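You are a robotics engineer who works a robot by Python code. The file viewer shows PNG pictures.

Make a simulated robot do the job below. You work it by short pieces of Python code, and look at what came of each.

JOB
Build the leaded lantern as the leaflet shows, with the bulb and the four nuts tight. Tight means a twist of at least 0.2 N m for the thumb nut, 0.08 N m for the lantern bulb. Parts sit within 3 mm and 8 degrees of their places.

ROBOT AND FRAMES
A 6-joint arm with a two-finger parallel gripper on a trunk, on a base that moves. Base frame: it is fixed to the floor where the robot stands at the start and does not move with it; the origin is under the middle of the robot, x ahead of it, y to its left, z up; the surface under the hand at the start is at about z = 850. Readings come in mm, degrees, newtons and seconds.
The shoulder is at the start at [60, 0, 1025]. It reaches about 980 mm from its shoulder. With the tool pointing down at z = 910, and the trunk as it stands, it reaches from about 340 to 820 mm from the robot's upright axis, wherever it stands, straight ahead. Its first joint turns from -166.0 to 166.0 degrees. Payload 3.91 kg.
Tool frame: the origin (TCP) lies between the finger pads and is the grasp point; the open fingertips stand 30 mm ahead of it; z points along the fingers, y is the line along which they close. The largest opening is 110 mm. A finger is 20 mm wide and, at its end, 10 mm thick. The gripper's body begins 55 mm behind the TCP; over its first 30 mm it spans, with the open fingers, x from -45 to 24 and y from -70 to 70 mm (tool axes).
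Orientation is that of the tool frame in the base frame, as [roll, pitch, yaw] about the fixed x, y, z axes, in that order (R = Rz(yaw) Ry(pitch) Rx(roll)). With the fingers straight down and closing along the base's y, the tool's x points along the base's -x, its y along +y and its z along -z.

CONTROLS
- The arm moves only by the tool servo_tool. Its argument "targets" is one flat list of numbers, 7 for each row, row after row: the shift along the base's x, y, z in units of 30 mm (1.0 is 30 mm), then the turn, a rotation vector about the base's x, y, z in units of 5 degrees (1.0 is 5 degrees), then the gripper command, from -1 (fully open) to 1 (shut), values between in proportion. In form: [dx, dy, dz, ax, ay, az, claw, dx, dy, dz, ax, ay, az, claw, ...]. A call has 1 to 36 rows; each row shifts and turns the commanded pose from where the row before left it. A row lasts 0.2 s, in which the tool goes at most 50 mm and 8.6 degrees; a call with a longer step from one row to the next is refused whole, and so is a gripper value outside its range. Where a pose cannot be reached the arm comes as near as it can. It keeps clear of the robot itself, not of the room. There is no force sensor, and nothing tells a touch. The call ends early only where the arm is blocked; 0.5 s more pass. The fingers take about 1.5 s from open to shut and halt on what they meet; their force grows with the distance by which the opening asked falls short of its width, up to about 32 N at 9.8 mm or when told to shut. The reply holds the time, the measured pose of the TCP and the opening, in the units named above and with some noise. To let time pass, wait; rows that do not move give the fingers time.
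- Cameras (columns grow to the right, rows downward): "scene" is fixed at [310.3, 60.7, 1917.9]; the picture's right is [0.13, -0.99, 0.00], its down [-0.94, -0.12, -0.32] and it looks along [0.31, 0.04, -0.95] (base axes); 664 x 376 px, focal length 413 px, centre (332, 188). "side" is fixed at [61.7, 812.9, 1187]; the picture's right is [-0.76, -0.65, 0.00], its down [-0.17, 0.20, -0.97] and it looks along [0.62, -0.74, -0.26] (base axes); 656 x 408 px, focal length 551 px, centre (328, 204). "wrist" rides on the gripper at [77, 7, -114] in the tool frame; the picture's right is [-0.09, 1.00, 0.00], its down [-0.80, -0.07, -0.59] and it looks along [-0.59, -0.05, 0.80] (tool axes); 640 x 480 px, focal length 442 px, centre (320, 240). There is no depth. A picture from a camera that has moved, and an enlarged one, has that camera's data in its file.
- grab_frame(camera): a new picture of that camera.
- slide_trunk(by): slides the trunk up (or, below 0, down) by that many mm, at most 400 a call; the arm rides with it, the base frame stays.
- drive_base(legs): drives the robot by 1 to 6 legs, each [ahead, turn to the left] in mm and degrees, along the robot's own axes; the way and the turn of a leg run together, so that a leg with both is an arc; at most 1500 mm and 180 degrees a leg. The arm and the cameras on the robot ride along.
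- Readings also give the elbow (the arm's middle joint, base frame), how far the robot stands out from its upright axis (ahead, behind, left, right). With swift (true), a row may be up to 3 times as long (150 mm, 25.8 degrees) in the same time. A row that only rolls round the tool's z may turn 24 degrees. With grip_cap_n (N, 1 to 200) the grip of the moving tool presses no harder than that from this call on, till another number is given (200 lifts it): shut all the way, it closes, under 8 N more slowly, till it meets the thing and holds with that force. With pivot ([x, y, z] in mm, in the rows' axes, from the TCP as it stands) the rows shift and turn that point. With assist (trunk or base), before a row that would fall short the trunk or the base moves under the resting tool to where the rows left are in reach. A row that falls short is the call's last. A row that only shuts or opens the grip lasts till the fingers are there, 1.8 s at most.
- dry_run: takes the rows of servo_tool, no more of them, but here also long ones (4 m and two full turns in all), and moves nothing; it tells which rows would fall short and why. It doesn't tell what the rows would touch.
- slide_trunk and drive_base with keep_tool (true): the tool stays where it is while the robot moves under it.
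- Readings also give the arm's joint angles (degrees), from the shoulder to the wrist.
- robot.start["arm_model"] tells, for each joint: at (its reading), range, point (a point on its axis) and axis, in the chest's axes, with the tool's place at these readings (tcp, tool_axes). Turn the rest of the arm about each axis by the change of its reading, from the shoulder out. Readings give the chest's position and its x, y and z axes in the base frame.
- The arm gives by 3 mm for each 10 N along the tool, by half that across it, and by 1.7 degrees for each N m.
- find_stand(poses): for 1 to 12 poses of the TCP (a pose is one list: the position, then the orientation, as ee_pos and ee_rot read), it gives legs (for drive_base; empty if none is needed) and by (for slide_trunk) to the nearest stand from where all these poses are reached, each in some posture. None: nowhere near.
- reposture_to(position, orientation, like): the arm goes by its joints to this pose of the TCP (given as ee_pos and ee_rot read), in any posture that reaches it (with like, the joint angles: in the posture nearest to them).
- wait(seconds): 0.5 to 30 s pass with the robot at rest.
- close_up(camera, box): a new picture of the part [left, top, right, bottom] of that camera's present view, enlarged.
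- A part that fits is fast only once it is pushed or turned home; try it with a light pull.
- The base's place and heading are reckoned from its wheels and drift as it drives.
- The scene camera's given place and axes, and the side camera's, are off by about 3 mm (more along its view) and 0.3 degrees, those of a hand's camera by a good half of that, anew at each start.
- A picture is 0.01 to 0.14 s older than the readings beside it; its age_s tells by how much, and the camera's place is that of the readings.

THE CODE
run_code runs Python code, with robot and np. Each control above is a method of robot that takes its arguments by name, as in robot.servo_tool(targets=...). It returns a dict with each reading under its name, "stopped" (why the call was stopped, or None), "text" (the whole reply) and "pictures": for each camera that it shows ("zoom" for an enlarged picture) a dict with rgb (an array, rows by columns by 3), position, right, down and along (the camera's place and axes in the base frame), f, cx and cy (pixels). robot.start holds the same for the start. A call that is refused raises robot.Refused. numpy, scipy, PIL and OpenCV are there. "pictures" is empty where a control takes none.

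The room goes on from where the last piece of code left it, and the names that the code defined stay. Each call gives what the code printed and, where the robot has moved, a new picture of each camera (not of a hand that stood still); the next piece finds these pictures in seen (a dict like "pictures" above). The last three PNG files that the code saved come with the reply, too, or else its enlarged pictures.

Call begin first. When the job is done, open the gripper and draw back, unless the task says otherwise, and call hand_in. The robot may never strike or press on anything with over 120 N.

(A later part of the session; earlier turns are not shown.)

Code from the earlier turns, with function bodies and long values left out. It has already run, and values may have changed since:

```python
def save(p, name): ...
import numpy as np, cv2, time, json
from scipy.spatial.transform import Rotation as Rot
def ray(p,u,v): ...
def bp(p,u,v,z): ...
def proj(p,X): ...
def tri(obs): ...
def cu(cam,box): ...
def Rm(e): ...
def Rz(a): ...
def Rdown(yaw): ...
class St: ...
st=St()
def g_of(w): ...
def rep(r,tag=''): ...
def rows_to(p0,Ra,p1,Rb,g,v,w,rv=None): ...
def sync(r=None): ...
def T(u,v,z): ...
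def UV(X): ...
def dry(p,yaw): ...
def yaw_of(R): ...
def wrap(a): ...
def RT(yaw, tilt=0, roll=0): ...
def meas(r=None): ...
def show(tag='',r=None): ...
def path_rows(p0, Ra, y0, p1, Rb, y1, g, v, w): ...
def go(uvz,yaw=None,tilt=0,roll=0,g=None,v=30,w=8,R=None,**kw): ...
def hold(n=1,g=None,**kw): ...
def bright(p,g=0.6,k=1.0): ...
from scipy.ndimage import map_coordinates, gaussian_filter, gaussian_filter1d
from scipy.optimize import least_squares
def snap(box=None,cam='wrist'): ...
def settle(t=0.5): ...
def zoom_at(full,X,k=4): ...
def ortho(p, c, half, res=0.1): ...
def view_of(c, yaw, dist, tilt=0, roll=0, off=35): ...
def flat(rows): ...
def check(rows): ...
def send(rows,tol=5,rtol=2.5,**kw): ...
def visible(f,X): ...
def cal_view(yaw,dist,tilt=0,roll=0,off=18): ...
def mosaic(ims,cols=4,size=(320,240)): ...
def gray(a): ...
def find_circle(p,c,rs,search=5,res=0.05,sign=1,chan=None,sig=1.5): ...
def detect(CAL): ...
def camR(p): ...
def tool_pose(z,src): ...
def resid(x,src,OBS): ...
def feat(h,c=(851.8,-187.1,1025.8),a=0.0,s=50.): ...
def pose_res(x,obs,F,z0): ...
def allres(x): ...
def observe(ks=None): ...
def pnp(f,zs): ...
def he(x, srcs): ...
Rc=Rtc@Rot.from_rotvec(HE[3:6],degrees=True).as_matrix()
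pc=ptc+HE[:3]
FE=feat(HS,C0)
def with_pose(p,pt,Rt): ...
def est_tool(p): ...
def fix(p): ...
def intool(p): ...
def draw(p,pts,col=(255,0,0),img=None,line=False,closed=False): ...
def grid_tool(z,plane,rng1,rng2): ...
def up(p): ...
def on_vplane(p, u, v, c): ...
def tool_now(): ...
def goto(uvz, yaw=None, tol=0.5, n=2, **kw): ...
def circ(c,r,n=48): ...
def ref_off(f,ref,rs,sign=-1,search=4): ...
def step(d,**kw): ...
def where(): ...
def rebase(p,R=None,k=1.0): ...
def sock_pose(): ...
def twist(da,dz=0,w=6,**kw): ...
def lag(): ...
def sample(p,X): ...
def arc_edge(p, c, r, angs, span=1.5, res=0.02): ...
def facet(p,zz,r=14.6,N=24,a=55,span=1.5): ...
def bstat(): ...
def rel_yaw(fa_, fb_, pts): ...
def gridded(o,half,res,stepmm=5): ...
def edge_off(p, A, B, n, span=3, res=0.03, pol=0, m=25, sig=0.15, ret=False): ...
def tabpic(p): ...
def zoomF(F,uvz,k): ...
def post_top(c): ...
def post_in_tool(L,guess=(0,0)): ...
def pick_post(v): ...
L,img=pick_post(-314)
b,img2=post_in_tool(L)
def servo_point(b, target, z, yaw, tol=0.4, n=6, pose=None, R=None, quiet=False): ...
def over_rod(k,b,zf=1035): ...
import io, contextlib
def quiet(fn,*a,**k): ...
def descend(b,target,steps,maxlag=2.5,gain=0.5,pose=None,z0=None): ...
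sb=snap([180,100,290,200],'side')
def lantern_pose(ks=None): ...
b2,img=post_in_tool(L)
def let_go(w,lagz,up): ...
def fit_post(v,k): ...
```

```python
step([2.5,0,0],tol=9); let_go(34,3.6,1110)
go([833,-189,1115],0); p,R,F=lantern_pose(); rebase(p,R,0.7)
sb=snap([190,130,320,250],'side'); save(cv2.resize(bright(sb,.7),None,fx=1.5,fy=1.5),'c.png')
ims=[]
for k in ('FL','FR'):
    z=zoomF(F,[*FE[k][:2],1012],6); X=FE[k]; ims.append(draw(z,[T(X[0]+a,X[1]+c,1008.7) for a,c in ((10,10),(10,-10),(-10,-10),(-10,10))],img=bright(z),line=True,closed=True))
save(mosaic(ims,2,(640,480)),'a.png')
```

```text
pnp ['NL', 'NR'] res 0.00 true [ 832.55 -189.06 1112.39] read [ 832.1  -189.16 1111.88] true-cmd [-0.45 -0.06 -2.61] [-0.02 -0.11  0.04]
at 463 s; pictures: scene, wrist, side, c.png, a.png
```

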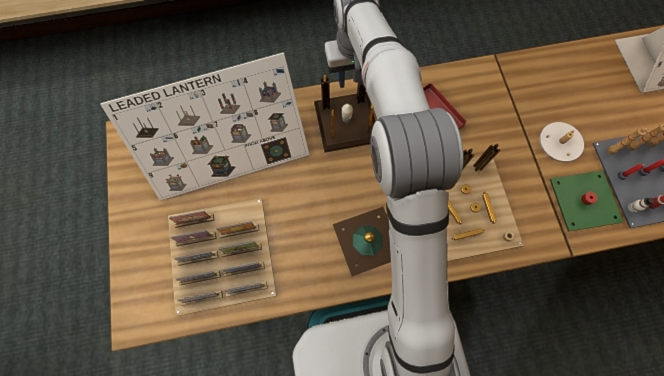

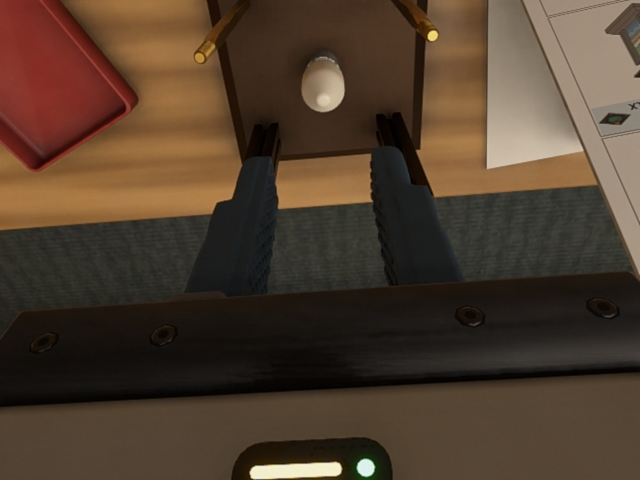

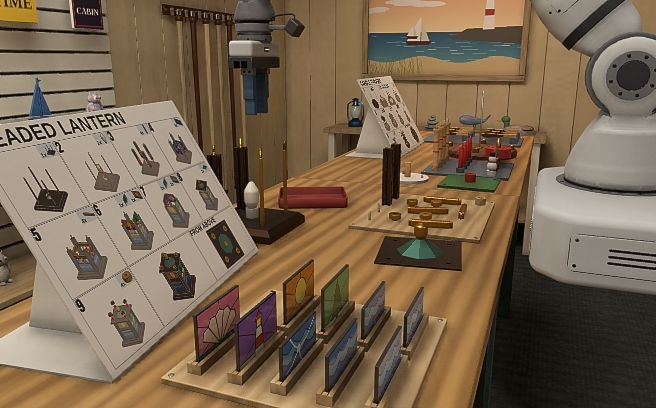

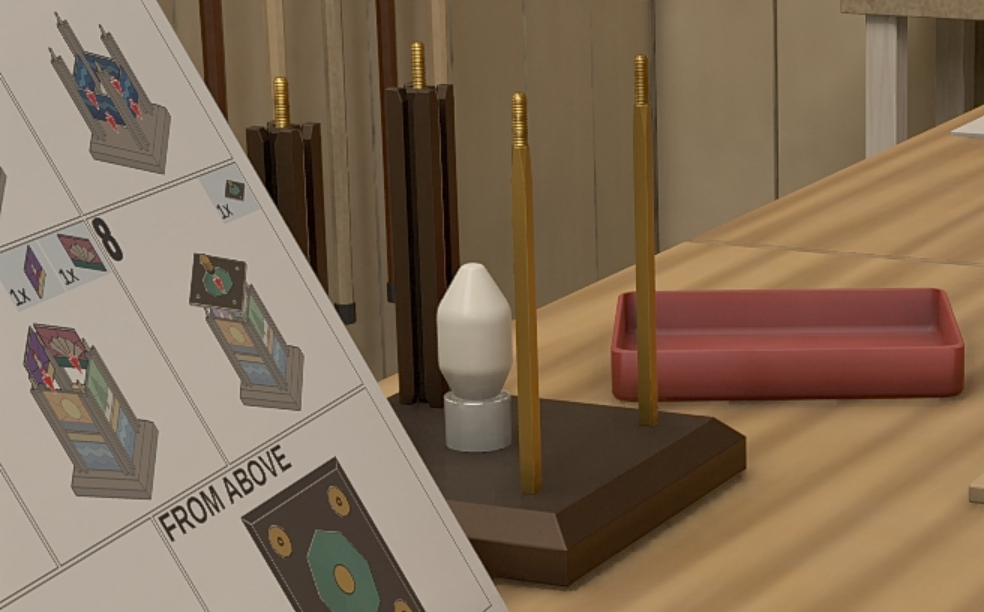

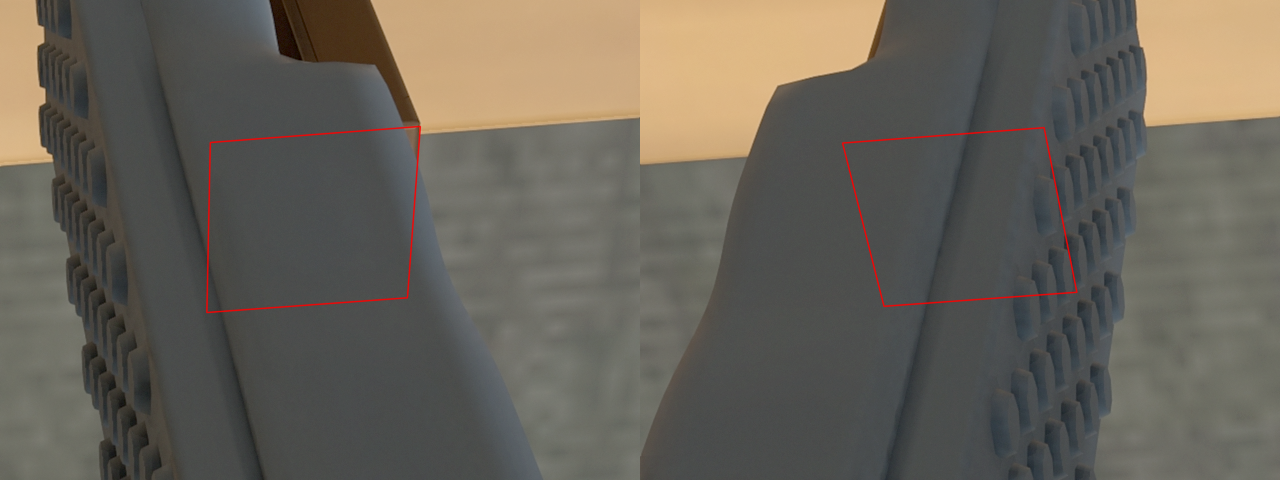

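```python
def fit_post(v,k):
    go([740,-250,1115],0); go([643,v,1080],0)
    L,img=pick_post(v); settle(); b,img2=post_in_tool(L)
    assert abs(b[0])<2 and abs(b[1])<1.5
    go([740,FE[k][1],1175],0); p,R,F=quiet(over_rod,k,b,1032); X=p+UV(R@b); print('over',X-FE[k],'nobs',st.nobs)
    assert np.abs(X[:2]-FE[k][:2]).max()<0.9 and st.nobs>=1
    z0=np.clip(p[2]-st.pos[2],-1.5,1.5)*0.7
    ok,p,R,F=descend(b,FE[k],[4,4,4,6,8],z0=z0,maxlag=3.2,gain=0.4); assert ok
    ok,p,R,F=descend(b,FE[k],[12,20,22,22,22,20],z0=z0,maxlag=3.5,gain=0); assert ok
    zf=(p+UV(R@b))[2]; z0=p[2]-st.pos[2]
    ok,p,R,F=descend(b,FE[k],[zf-878,2,2,2,2,2],z0=z0,maxlag=3.2,gain=0); zf=(p+UV(R@b))[2]; assert abs(zf-876)<1.5
    b2,img=post_in_tool(L); save(img,'a.png')
    let_go(34,p[2]-st.pos[2]-z0,1100)
fit_post(-446,'NL')
```

```text
post [ 642.66 -446.46] width 19.97 yaw -0.1 tool [ 643.07 -445.83 1046.72] g [5.35 5.99 4.39 6.41]
  post [ 642.69 -446.06] width 19.97 yaw -0.2 tool [ 642.06 -445.85 1000.1 ] g [1.35 1.48 0.6  6.24]
  post [ 641.61 -447.11] width 19.88 yaw -0.7 tool [ 642.14 -448.23  986.08] g [3.79 2.02 5.53 2.48]
  post [ 642.71 -446.86] width 19.97 yaw -0.8 tool [ 641.92 -446.63  986.18] g [3.92 2.15 5.37 2.23]
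  post [ 642.69 -446.84] width 19.97 yaw -0.8 tool [ 641.91 -446.62  986.13] g [3.96 2.08 5.36 2.05]
  post [ 642.81 -446.08] width 20.03 yaw -0.9 tool [ 642.76 -446.03  986.41] g [4.1  2.11 5.44 2.65]
grip t=477 uvz [ 643.54 -445.81  986.6 ] yaw -0.18 | m-c [-0.05 -0.33  0.6 ] [ 0.1  -0.2  -0.18] | w 19.5 J7 -32.9 
  post foot in tool -0.10 0.13 width 19.77 g [2.38 2.3  3.15 0.73]
  post foot in tool -0.55 0.06 width 20.04 g [3.34 3.45 3.05 3.05]
over [-0.07 -0.17  5.42] nobs 2
   z 1028.9 err [-0.68  0.2 ] lag 1.1 true-cmd [-0.88  0.22] rot [-0.01 -0.09 -0.18]
   z 1024.0 err [ 1.   -0.11] lag 0.1 true-cmd [ 0.35 -0.08] rot [-0.01 -0.17 -0.15]
   z 1020.3 err [ 0.07 -0.55] lag 0.5 true-cmd [-0.16 -0.72] rot [ 0.08 -0.16 -0.15]
   z 1014.3 err [-0.06 -0.51] lag 0.5 true-cmd [-0.24 -0.48] rot [-0.11 -0.14 -0.13]
   z 1007.3 err [-0.14 -0.2 ] lag 1.4 true-cmd [-1.07 -0.69] rot [ 0.03 -0.47 -0.09]
   z 994.5 err [-0.06 -0.01] lag 0.7 true-cmd [-0.31 -0.3 ] rot [-0.06 -0.17 -0.14]
   z 975.2 err [-0.01  0.94] lag 1.4 true-cmd [-0.22  0.52] rot [-0.   -0.15 -0.18]
   z 952.1 err [0.53 0.12] lag 0.3 true-cmd [-0.16 -0.18] rot [-0.05 -0.36 -0.1 ]
   z 930.0 err [ 1.51 -0.28] lag 0.2 true-cmd [ 1.05 -0.62] rot [-0.03 -0.26 -0.12]
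   z 908.3 err [ 0.83 -0.19] lag 0.5 true-cmd [-0.03 -0.76] rot [ 0.07 -0.44 -0.16]
   z 887.7 err [ 0.95 -0.26] lag -0.2 true-cmd [ 0.38 -0.96] rot [ 0.12 -0.31 -0.14]
   z 878.5 err [ 1.54 -0.3 ] lag 0.5 true-cmd [ 0.93 -0.83] rot [ 0.05 -0.32 -0.17]
   z 876.4 err [0.52 0.32] lag 0.4 true-cmd [ 0.01 -0.3 ] rot [ 0.09 -0.28 -0.19]
   z 875.9 err [1.19 0.33] lag 1.9 true-cmd [ 0.79 -0.15] rot [ 0.02 -0.23 -0.13]
   z 875.9 err [1.23 0.36] lag 3.9 true-cmd [ 0.83 -0.08] rot [ 0.01 -0.24 -0.19]
   resistance
  post foot in tool -0.25 0.21 width 19.92 g [4.05 4.07 2.61 1.09]
at 512 s; pictures: scene, wrist, side, a.png
```

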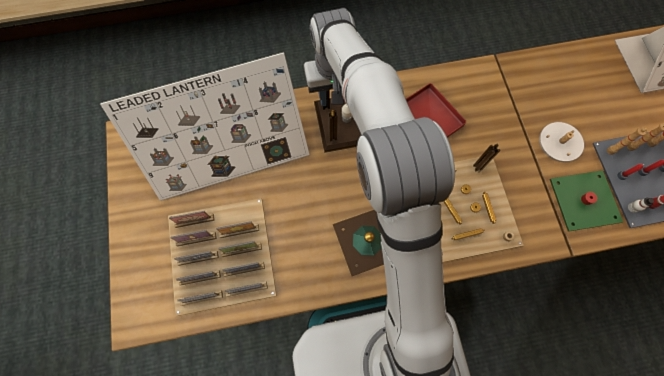

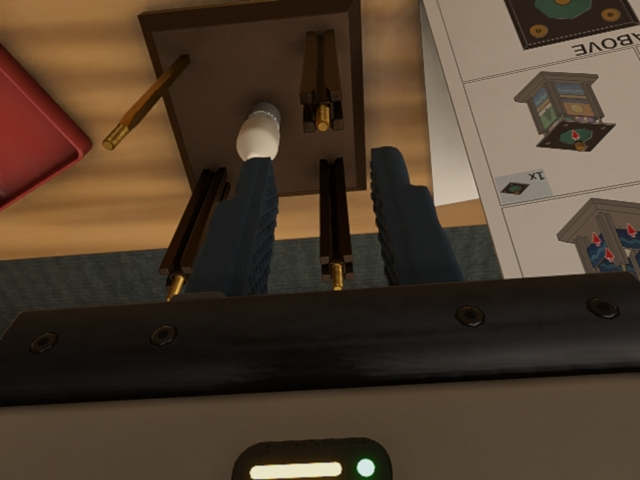

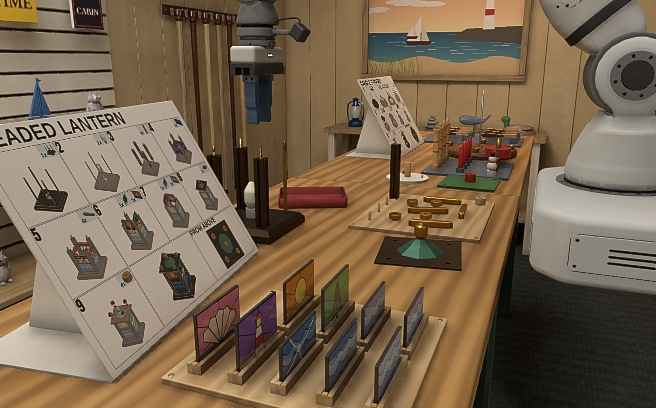

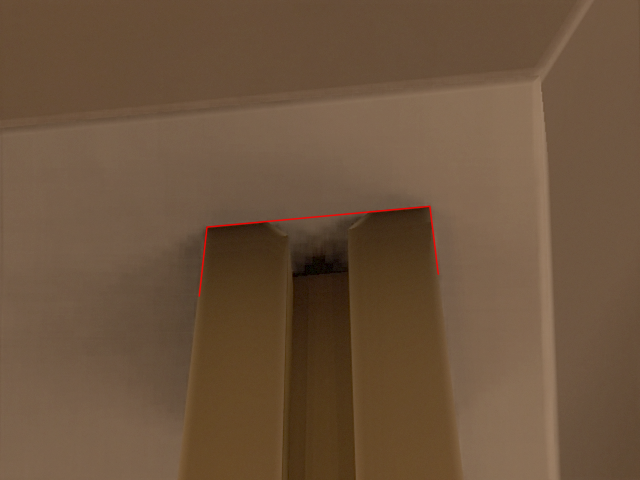

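```python
fit_post(-512,'NR')
go([815,-189,1115],0,g=g_of(80)); p,R,F=lantern_pose(); rebase(p,R,0.7)
```

```text
post [ 642.71 -512.08] width 19.97 yaw -0.2 tool [ 644.57 -511.98 1045.36] g [5.81 6.05 4.74 6.15]
  post [ 642.75 -512.71] width 20.06 yaw -0.1 tool [ 642.66 -511.24 1001.63] g [5.3  6.29 6.46 7.62]
  post [ 642.39 -512.38] width 20.00 yaw 0.5 tool [ 641.91 -513.14  985.35] g [2.17 5.29 4.8  7.23]
  post [ 643.71 -511.95] width 20.12 yaw 0.2 tool [ 643.25 -511.62  985.64] g [2.4  5.32 5.31 7.32]
grip t=524 uvz [ 643.55 -511.62  985.9 ] yaw -0.08 | m-c [ 0.39  0.44 -0.1 ] [-0.2   0.   -0.08] | w 19.7 J7 -38.4 
  post foot in tool 0.44 0.25 width 19.89 g [2.54 2.25 3.13 0.81]
  post foot in tool 0.41 0.16 width 20.07 g [3.01 2.86 3.53 3.12]
over [-0.05 -0.11  5.8 ] nobs 2
   z 1027.5 err [ 0.17 -0.13] lag -0.4 true-cmd [0.41 0.15] rot [-0.24 -0.14 -0.06]
   z 1022.8 err [ 0.2  -0.77] lag -1.1 true-cmd [ 0.55 -0.8 ] rot [-0.1  -0.09 -0.08]
   z 1018.9 err [0.06 0.33] lag -1.0 true-cmd [0.4  0.45] rot [-0.3  -0.09 -0.05]
   z 1012.3 err [1.08 0.46] lag -1.7 true-cmd [1.29 0.39] rot [-0.21 -0.15 -0.04]
   z 1003.9 err [-0.12 -0.28] lag -2.1 true-cmd [ 0.88 -0.26] rot [-0.17  0.01 -0.03]
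   z 992.5 err [-0.02 -0.17] lag -1.4 true-cmd [ 1.35 -0.09] rot [-0.2   0.17 -0.07]
   z 972.1 err [-0.36 -0.1 ] lag -1.9 true-cmd [0.74 0.17] rot [-0.29  0.06 -0.06]
   z 950.6 err [-0.36  0.03] lag -1.3 true-cmd [1.07 0.24] rot [-0.26  0.2  -0.2 ]
   z 927.7 err [-0.14 -0.13] lag -2.3 true-cmd [ 0.87 -0.35] rot [-0.06  0.01 -0.07]
   z 906.7 err [ 0.15 -0.59] lag -1.2 true-cmd [ 1.27 -0.7 ] rot [-0.12  0.06 -0.09]
   z 887.0 err [-0.68 -0.87] lag -0.9 true-cmd [ 0.8 -0.8] rot [-0.2   0.23 -0.03]
   z 877.9 err [-0.38 -0.64] lag -0.1 true-cmd [ 1.05 -0.56] rot [-0.2   0.2  -0.06]
   z 875.5 err [-0.54 -0.74] lag -0.5 true-cmd [ 0.85 -0.58] rot [-0.24  0.18 -0.09]
   z 874.3 err [0.01 0.03] lag 0.3 true-cmd [1.45 0.15] rot [-0.22  0.21 -0.08]
   z 874.3 err [-0.04  0.06] lag 2.3 true-cmd [1.41 0.03] rot [-0.15  0.21 -0.08]
   z 874.5 err [-0.33 -0.26] lag 4.5 true-cmd [ 0.82 -0.69] rot [ 0.03  0.08 -0.09]
   resistance
  post foot in tool -0.16 0.39 width 19.80 g [3.9  3.72 2.76 0.78]
  pnp ['NL', 'NR', 'FL', 'FR'] res 0.01 true [ 814.09 -189.39 1115.84] read [ 813.98 -189.31 1115.85] true-cmd [-0.91 -0.39  0.84] [-0.11  0.14  0.22]
at 563 s; pictures: scene, wrist, side, a.png
```

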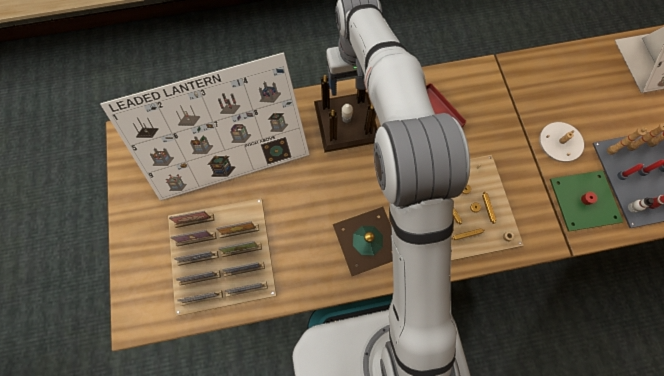

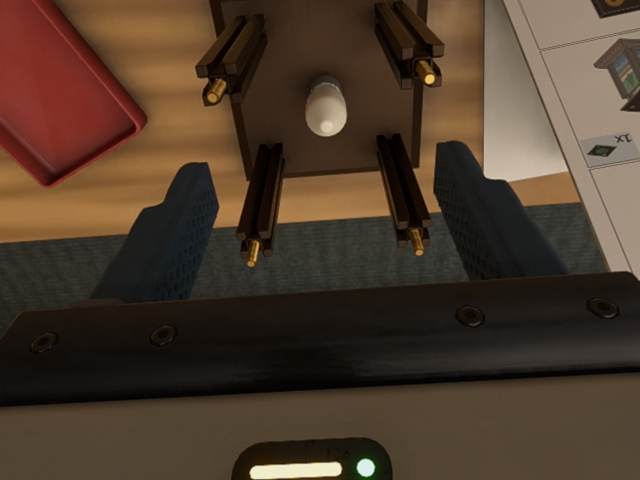

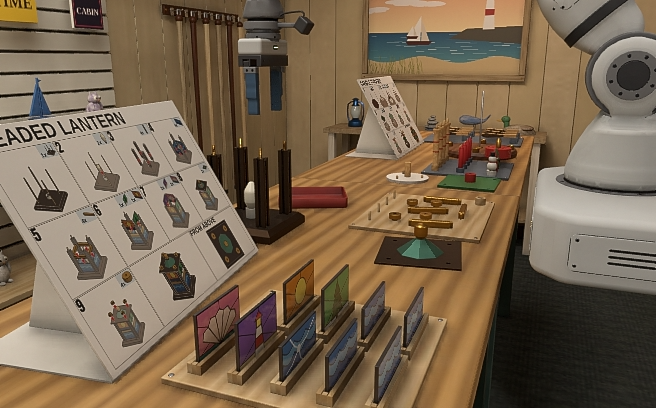

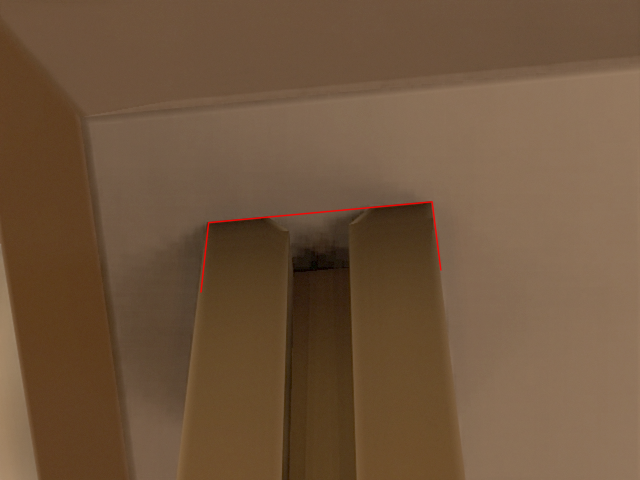

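```python
ims=[]
for k in FE:
    z=zoomF(F,[*FE[k][:2],1012],6); ims.append(gridded(ortho(z,[*FE[k][:2],1008.7],14,0.05),14,0.05))
save(mosaic(ims,2,(560,560)),'a.png')
go([700,-150,1150],0); go([560,200,1130],0,g=-1); go([470,205,1080],0); settle(); show(); R1=fix(snap())
save(cv2.resize(bright(R1,.8),None,fx=2,fy=2,interpolation=cv2.INTER_CUBIC)[:620],'b.png')
```

```text
t=569 uvz [ 468.95  206.52 1080.8 ] yaw 0.22 | m-c [-1.05  1.52  0.8 ] [-0.1   0.1   0.22] | w 109.5 J7 55.4
at 569 s; pictures: scene, wrist, side, a.png, b.png
```

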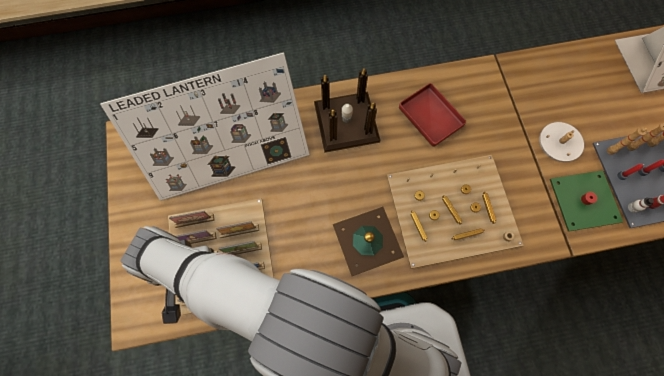

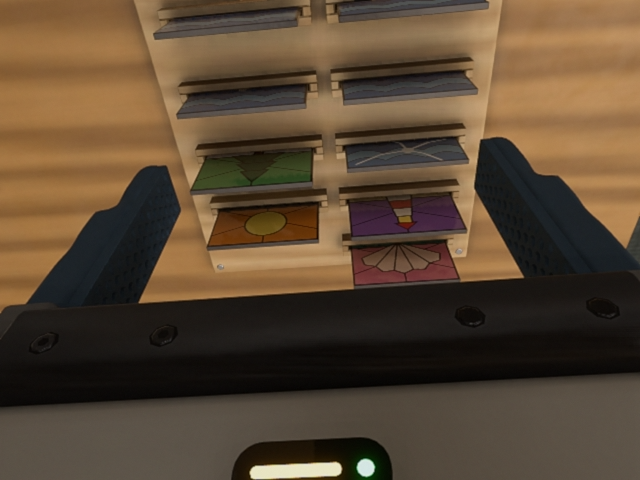

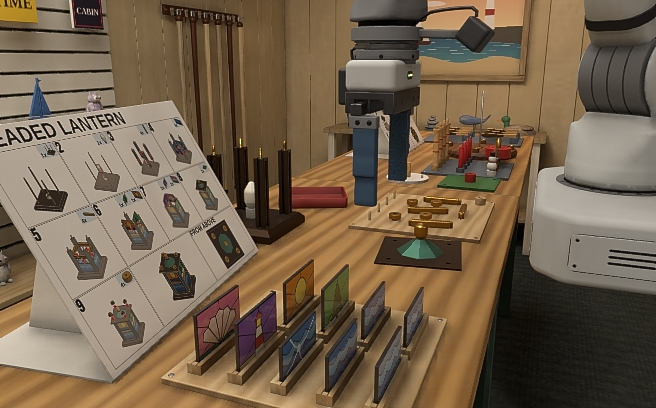

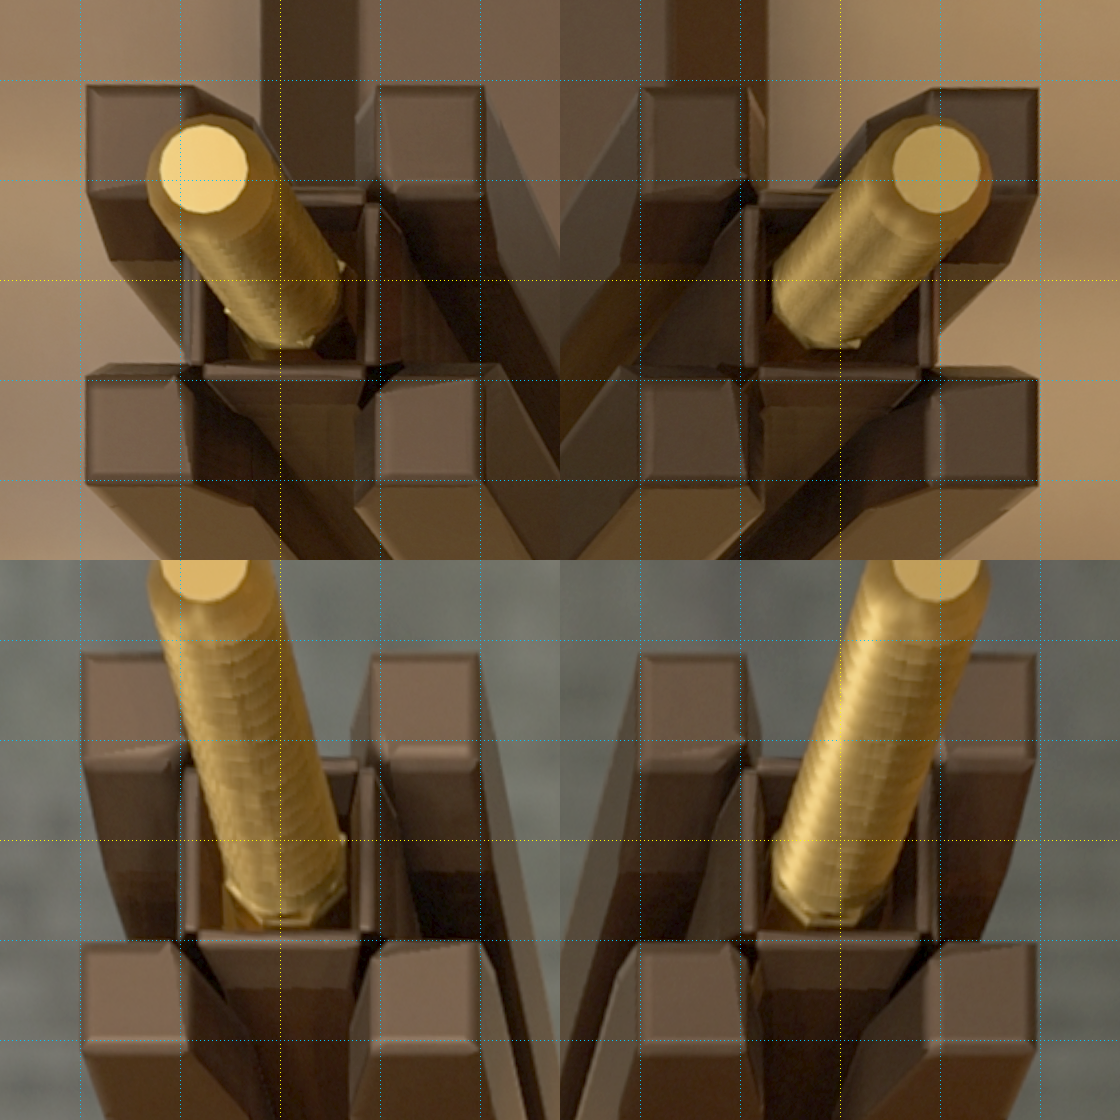

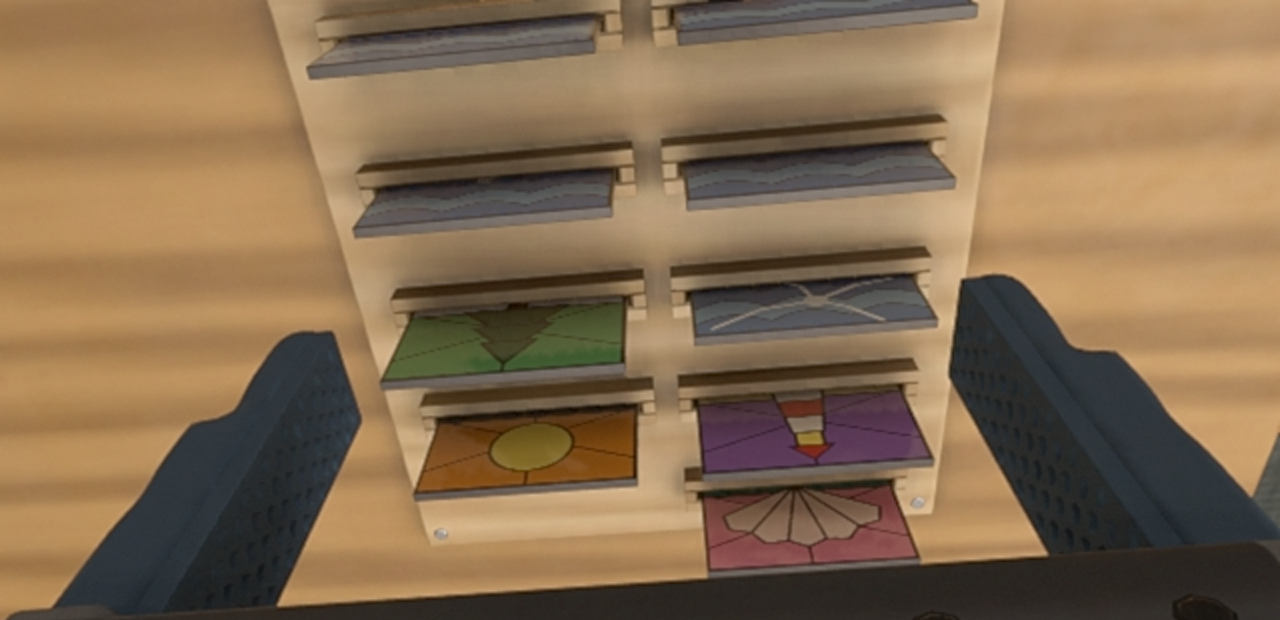

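```python
go([385,205,1030],0,tilt=-12); settle(); show(); R2=fix(snap())
z=with_pose(snap([120,0,520,300]),R2['pt'],R2['Rt']); save(cv2.resize(bright(z,.8),None,fx=2,fy=2,interpolation=cv2.INTER_CUBIC),'a.png'); R2z=z
for nm,u,v,zz in [('b1',308,78,907),('b1',596,52,907),('b2',355,237,907),('b2',612,215,907),('b3',678,45,907),('b3',977,15,907),('b4',688,210,907),('b4',955,187,907),('tree',383,388,927),('tree',625,375,927),('sun',415,500,927),('sun',637,487,927),('lh',702,480,927),('lh',933,466,927),('sh',710,579,927),('sh',920,566,927)]:
    print(nm,UV(bp(R1,u/2,v/2,zz)))
```

```text
t=571 uvz [ 385.47  206.71 1030.5 ] yaw 0.02 | m-c [0.47 1.71 0.5 ] [0.39 0.1  0.1 ] | w 109.5 J7 90.9 
b1 [444.05 105.87 907.  ]
b1 [444.45 194.13 907.  ]
b2 [494.32 106.25 907.  ]
b2 [494.3  193.66 907.  ]
b3 [444.67 218.73 907.  ]
b3 [444.25 306.48 907.  ]
b4 [494.8  218.97 907.  ]
b4 [494.73 306.29 907.  ]
tree [541.83 108.17 927.  ]
tree [543.98 193.47 927.  ]
sun [591.74 107.57 927.  ]
sun [592.87 193.31 927.  ]
lh [591.69 218.11 927.  ]
lh [592.63 304.49 927.  ]
sh [642.72 219.1  927.  ]
sh [642.9  304.68 927.  ]
at 571 s; pictures: scene, wrist, side, a.png
```

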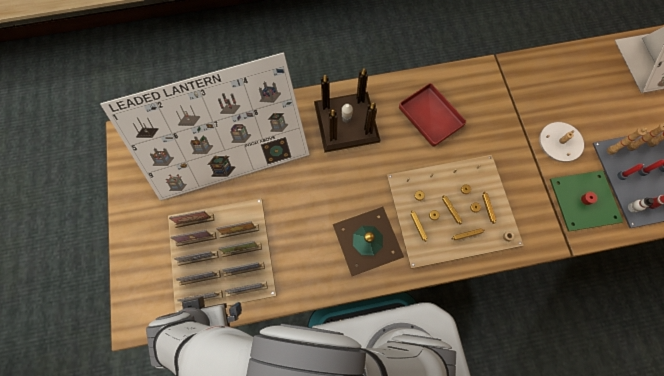

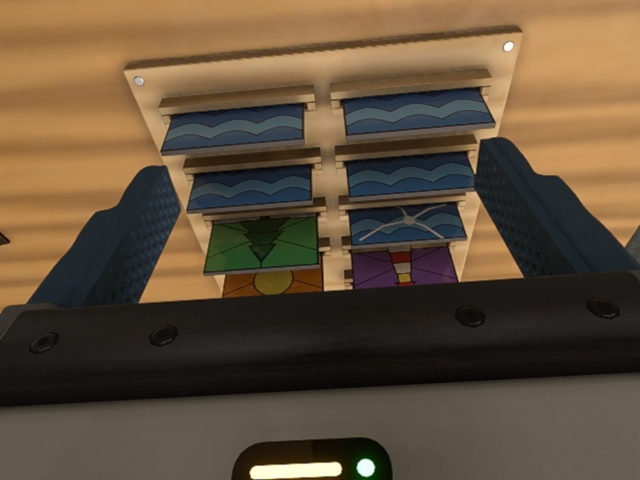

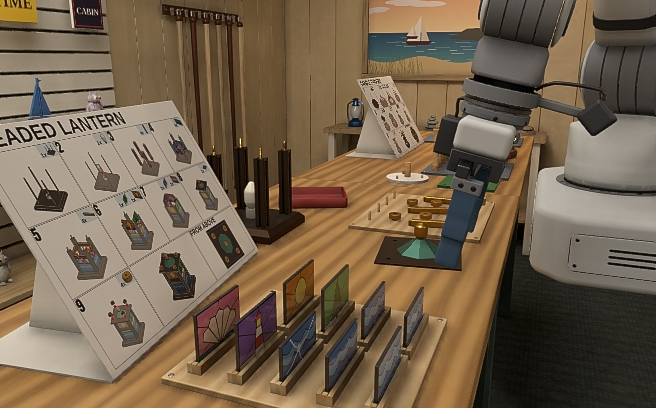

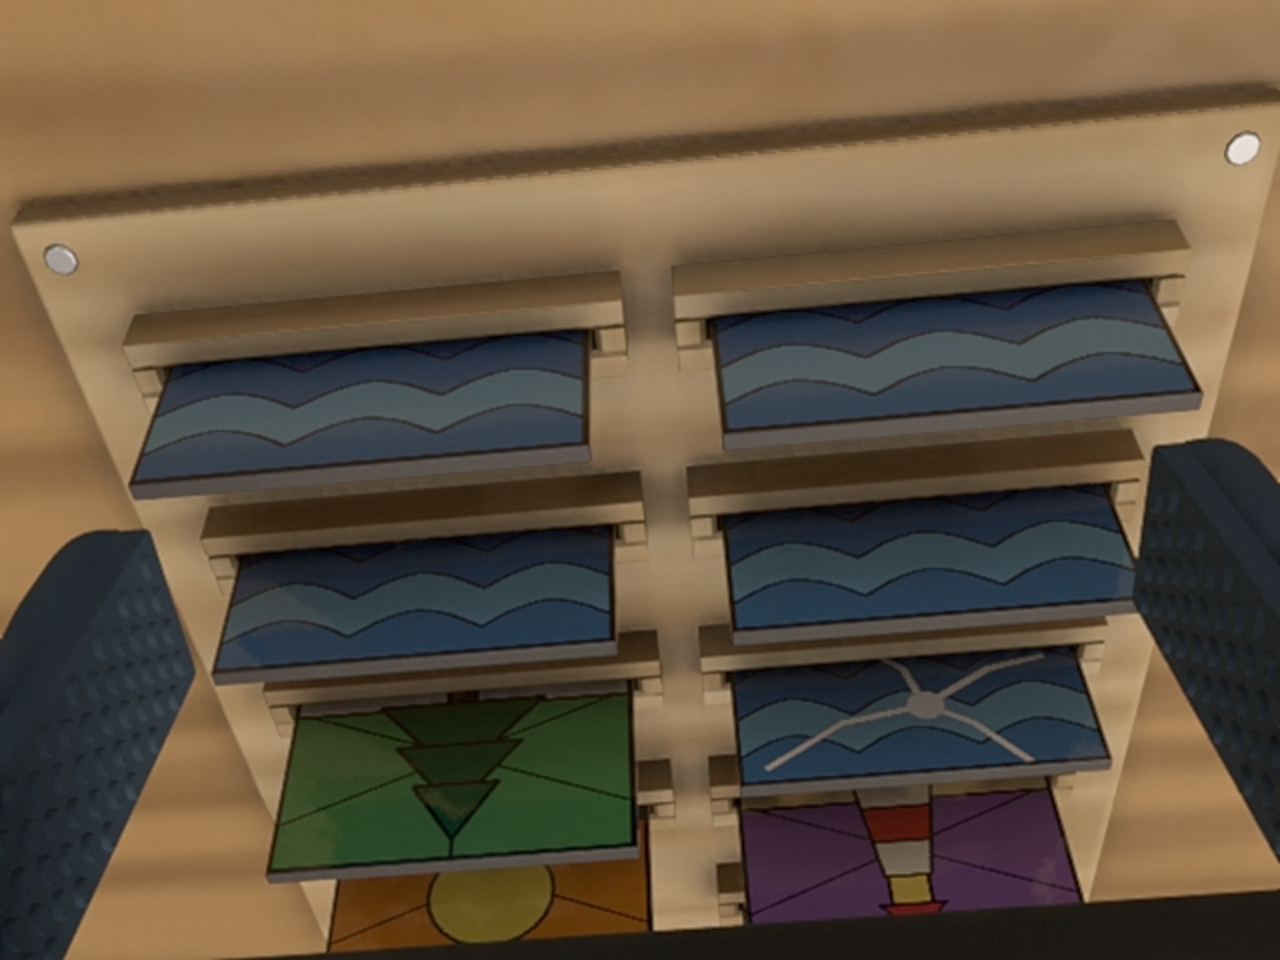

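```python
for nm,a,c in [('b1',(308,78),(132,498)),('b1',(596,52),(590,460)),('b2',(355,237),(216,684)),('b2',(612,215),(616,654)),('b3',(678,45),(725,447)),('b3',(977,15),(1201,406)),('b4',(688,210),(735,644)),('tree',(383,388),(269,883)),('tree',(625,375),(637,858)),('holder',(357,187),(204,555))]:
    X,e=tri([(R1,a[0]/2,a[1]/2),(R2z,c[0]/2,c[1]/2)]); print(nm,UV(X),e)
print(UV(bp(R2z,133/2,484/2,910)),UV(bp(R2z,132/2,498/2,910)))
sb=snap([360,280,440,408],'side'); save(cv2.resize(bright(sb,.7),None,fx=1.5,fy=1.5),'c.png')
```

```text
b1 [443.63 106.75 909.34] [0.02, 0.02]
b1 [443.98 193.94 909.54] [0.34, 0.34]
b2 [493.52 107.11 909.26] [0.02, 0.02]
b2 [493.07 193.71 910.48] [0.17, 0.17]
b3 [444.36 218.72 908.65] [0.03, 0.03]
b3 [443.78 305.47 909.69] [0.13, 0.13]
b4 [493.92 218.82 909.48] [0.09, 0.09]
tree [542.35 107.52 926.05] [0.27, 0.27]
tree [545.51 193.14 924.28] [0.14, 0.14]
holder [488.37  99.27 871.54] [0.01, 0.01]
[440.05 108.41 910.  ] [443.16 107.1  910.  ]
at 571 s; pictures: c.png
```

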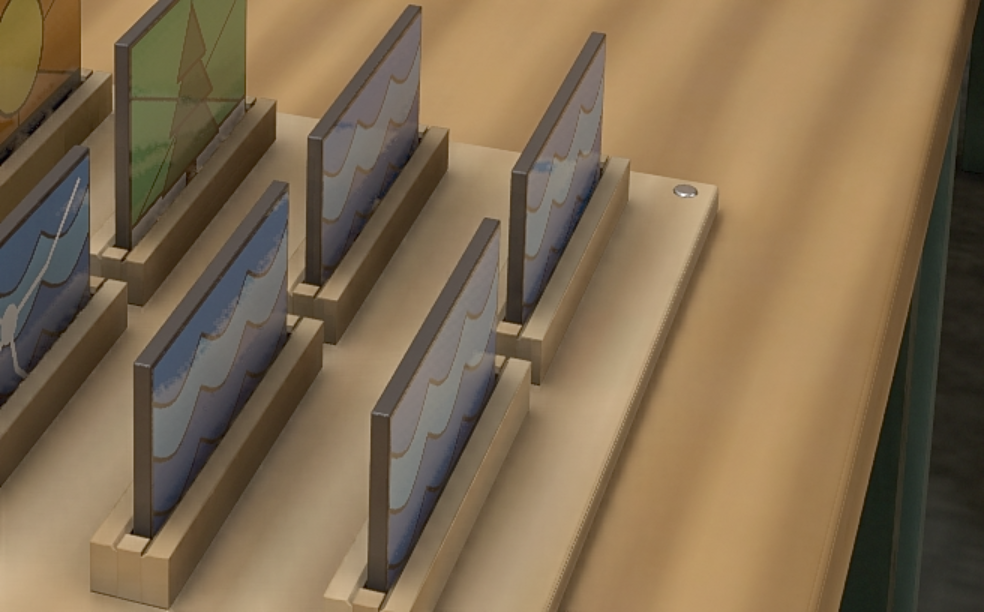

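```python
OFF=10.5
go([441.7,180,1030],0,g=g_of(24)); go([441.7,150.3+OFF,1000],-90); go([441.7,150.3+OFF,955],-90,v=15); settle(); show(); F=fix(snap())
z=zoomF(F,[441.7,193.8,909.5],6); a=gridded(ortho(z,[441.7,193.8,909.5],14,0.05),14,0.05)
save(np.hstack([bright(z),cv2.resize(a,(480,480))]),'a.png')
```

```text
t=577 uvz [440.79 161.6  955.2 ] yaw -90.18 | m-c [-0.91  0.8   0.2 ] [-0.   -0.3  -0.18] | w 24.2 J7 146.4
at 577 s; pictures: scene, wrist, side, a.png
```

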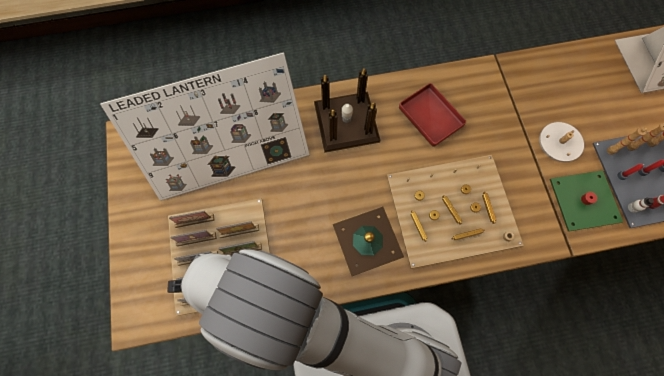

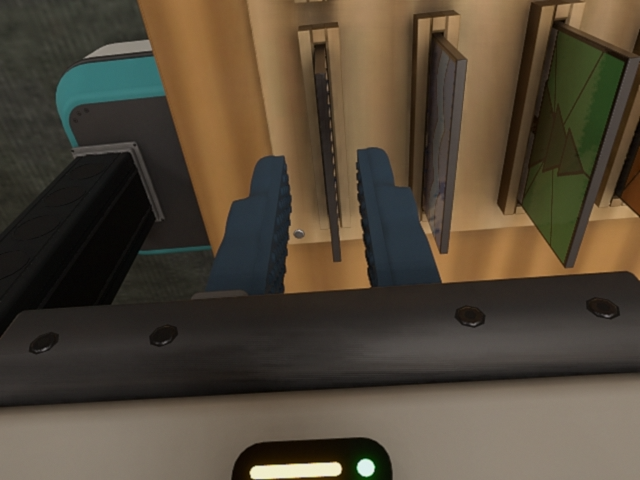

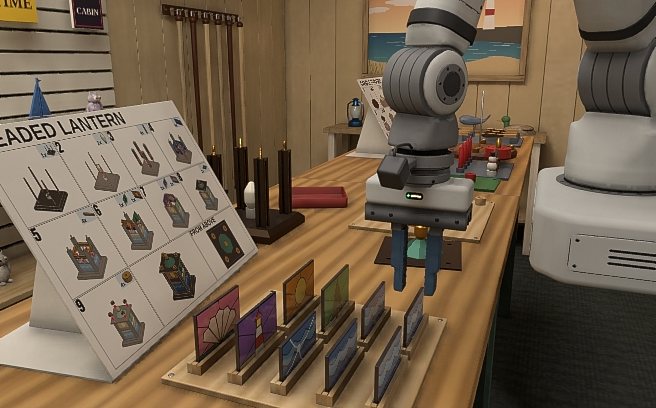

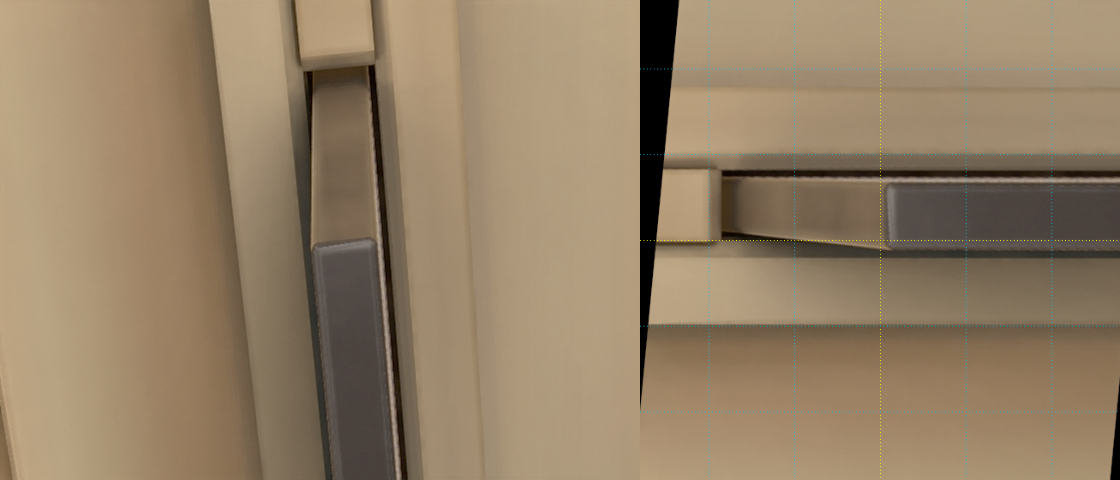

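```python
def tzoom(X,k=6,f=None):
    q0=intool(f or st.f0); u,v=proj(q0,X); w,h=640/k,480/k
    l=int(round(np.clip(u-w/2,0,640-w))); t=int(round(np.clip(v-h/2,0,480-h)))
    return intool(snap([l,t,l+int(round(w)),t+int(round(h))]))
st.f0=snap()
PW=87.
def pane_top(ztop,x0=-OFF,y0=0,span=3.5):
    # pane's top face seen before the grasp; returns its centre in the tool frame
    settle(); F=fix(snap()); zt=UV(F['pt'])[2]-ztop
    a=tzoom([x0+PW/2-5,y0,zt]); xa=x0+PW/2
    s,G=edge_off(a,[xa-14,y0,zt],[xa-5,y0,zt],[0,1,0],span=span+2,pol=-1,ret=True); s,G2=edge_off(a,[xa-14,y0,zt],[xa-5,y0,zt],[0,1,0],span=span+2,pol=0,ret=True)
    k=int(round(3.9/0.03)); sc=np.minimum(G[:-k],3)+np.minimum(G2[k:],3)+0.05*(G[:-k]+G2[k:]); j=sc.argmax(); y=y0+s[j]+1.95
    e=edge_off(a,[xa,y-1.2,zt],[xa,y+1.2,zt],[1,0,0],span=span,pol=0); x=x0+e[0]
    img=draw(a,[[x+PW/2-15,y+2,zt],[x+PW/2,y+2,zt],[x+PW/2,y-2,zt],[x+PW/2-15,y-2,zt]],img=bright(a),line=True)
    cw=UV(F['pt']+F['Rt']@[x,y,zt]); print('  pane in tool %.2f %.2f %.1f'%(x,y,zt),'world',cw,'g %.1f %.1f %.1f'%(G[j],G2[j+k],e[1]))
    return np.array([x,y,zt]),cw,F,img
def tstep(d,**kw): return step(UV(st.R@np.array(d,float)),**kw)
c,cw,F,img=pane_top(909.5); rebase(UV(F['pt']),F['Rt'],0.7)
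go([cw[0],cw[1]+OFF,925.5],-90,v=8); ims=[img]
for i in range(5):
    c,cw,F,img=pane_top(909.5); e=np.array([c[0]+OFF,c[1],0])
    if abs(e[0])<0.8 and abs(e[1])<0.45: break
    tstep(e*0.85)
ims.append(img); save(mosaic(ims,2,(640,480)),'a.png')
```

```text
pane in tool -12.08 2.84 46.2 world [443.57 149.41 909.52] g 1.0 3.0 1.9
  pane in tool -10.91 0.98 16.7 world [444.01 149.38 909.5 ] g 0.7 3.0 2.1
  pane in tool -10.64 -0.76 16.0 world [442.89 149.86 909.5 ] g 0.5 4.1 2.1
  pane in tool -10.64 -0.73 16.1 world [442.92 149.85 909.5 ] g 0.6 4.1 2.1
  pane in tool -9.89 -0.61 15.4 world [442.79 149.95 909.5 ] g 0.5 4.0 2.0
  pane in tool -11.00 0.86 15.7 world [444.49 149.6  909.5 ] g 0.7 2.9 2.2
at 583 s; pictures: scene, wrist, side, a.png
```

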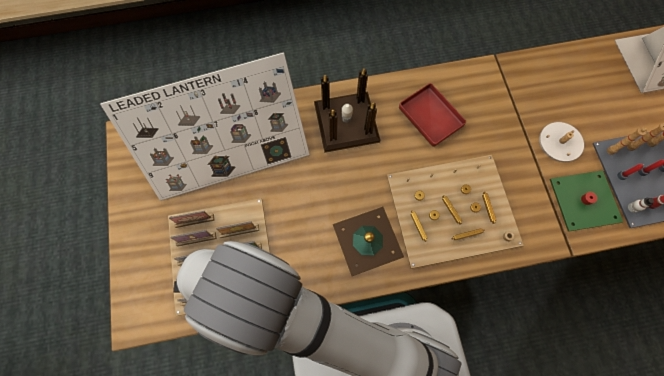

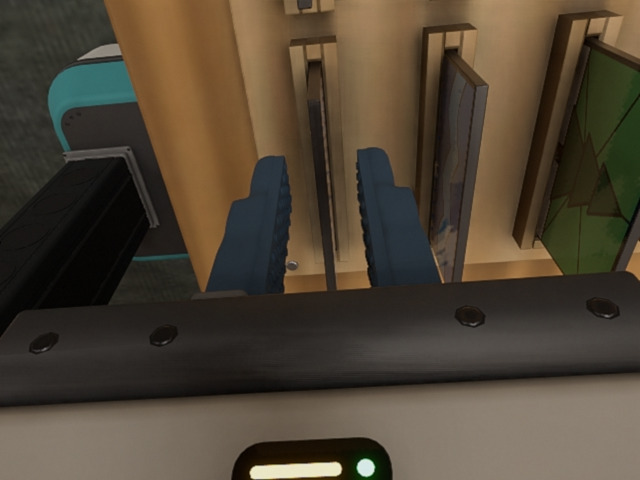

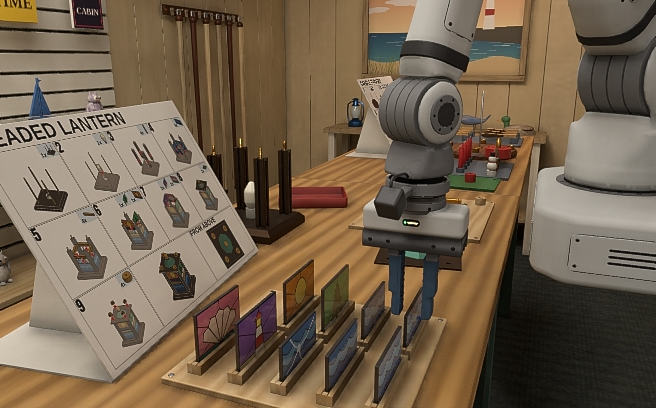

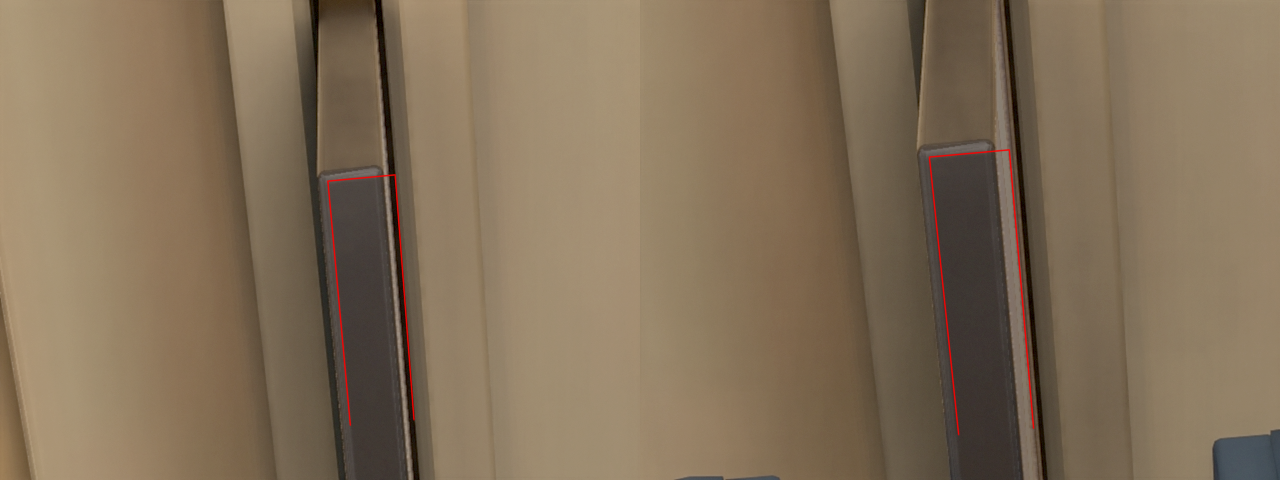

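```python
def chroma_edge(p,A,B,n,span=3,res=0.03,m=25,sig=0.2):
    # edge where grey (inside) gives way to wood colour (toward +n)
    A,B,n=map(lambda x:np.array(x,float),(A,B,n)); s=np.arange(-span,span,res); t=np.linspace(0,1,m)
    I=sample(p,A+t[:,None,None]*(B-A)+s[None,:,None]*n).mean(0)+4
    c=np.log(I[:,0]/I[:,2]); G=gaussian_filter1d(c,sig/res,order=1)/res; j=int(G[3:-3].argmax())+3
    return s[j],G[j]
def pane_top(ztop,x0=-OFF,y0=0,span=3.5):
    settle(); F=fix(snap()); zt=UV(F['pt'])[2]-ztop; xa=x0+PW/2
    a=tzoom([xa-5,y0,zt])
    l=chroma_edge(a,[xa-14,y0-2,zt],[xa-5,y0-2,zt],[0,-1,0],span=span+1); y=y0-l[0]
    e=chroma_edge(a,[xa,y-1.2,zt],[xa,y+1.2,zt],[1,0,0],span=span); x=x0+e[0]
    img=draw(a,[[x+PW/2-15,y+2,zt],[x+PW/2,y+2,zt],[x+PW/2,y-2,zt],[x+PW/2-15,y-2,zt]],img=bright(a),line=True)
    cw=UV(F['pt']+F['Rt']@[x,y,zt]); print('  pane in tool %.2f %.2f %.1f'%(x,y,zt),'world',cw,'g %.2f %.2f'%(l[1],e[1]))
    return np.array([x,y,zt]),cw,F,img
for i in range(5):
    c,cw,F,img=pane_top(909.5); e=np.array([c[0]+OFF,c[1],0])
    if (abs(e[0])<0.9 and abs(e[1])<0.55) or i==4: break
    tstep(e*0.85)
hold(1,g=g_of(8)); hold(1,g=g_of(0.6),grip_cap_n=15); hold(5); settle(); show('grip')
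c2,cw,F,img2=pane_top(909.5)
save(mosaic([img,img2],2,(640,480)),'a.png')
```

```text
pane in tool -10.40 0.30 15.7 world [443.92 150.19 909.5 ] g 0.62 0.72
grip t=587 uvz [444.1  159.84 925.7 ] yaw -89.88 | m-c [0.75 0.42 0.2 ] [-0.1   0.1   0.12] | w 3.3 J7 144.7 
  pane in tool -9.98 0.39 16.4 world [443.95 149.31 909.52] g 0.67 0.70
at 587 s; pictures: scene, wrist, side, a.png
```

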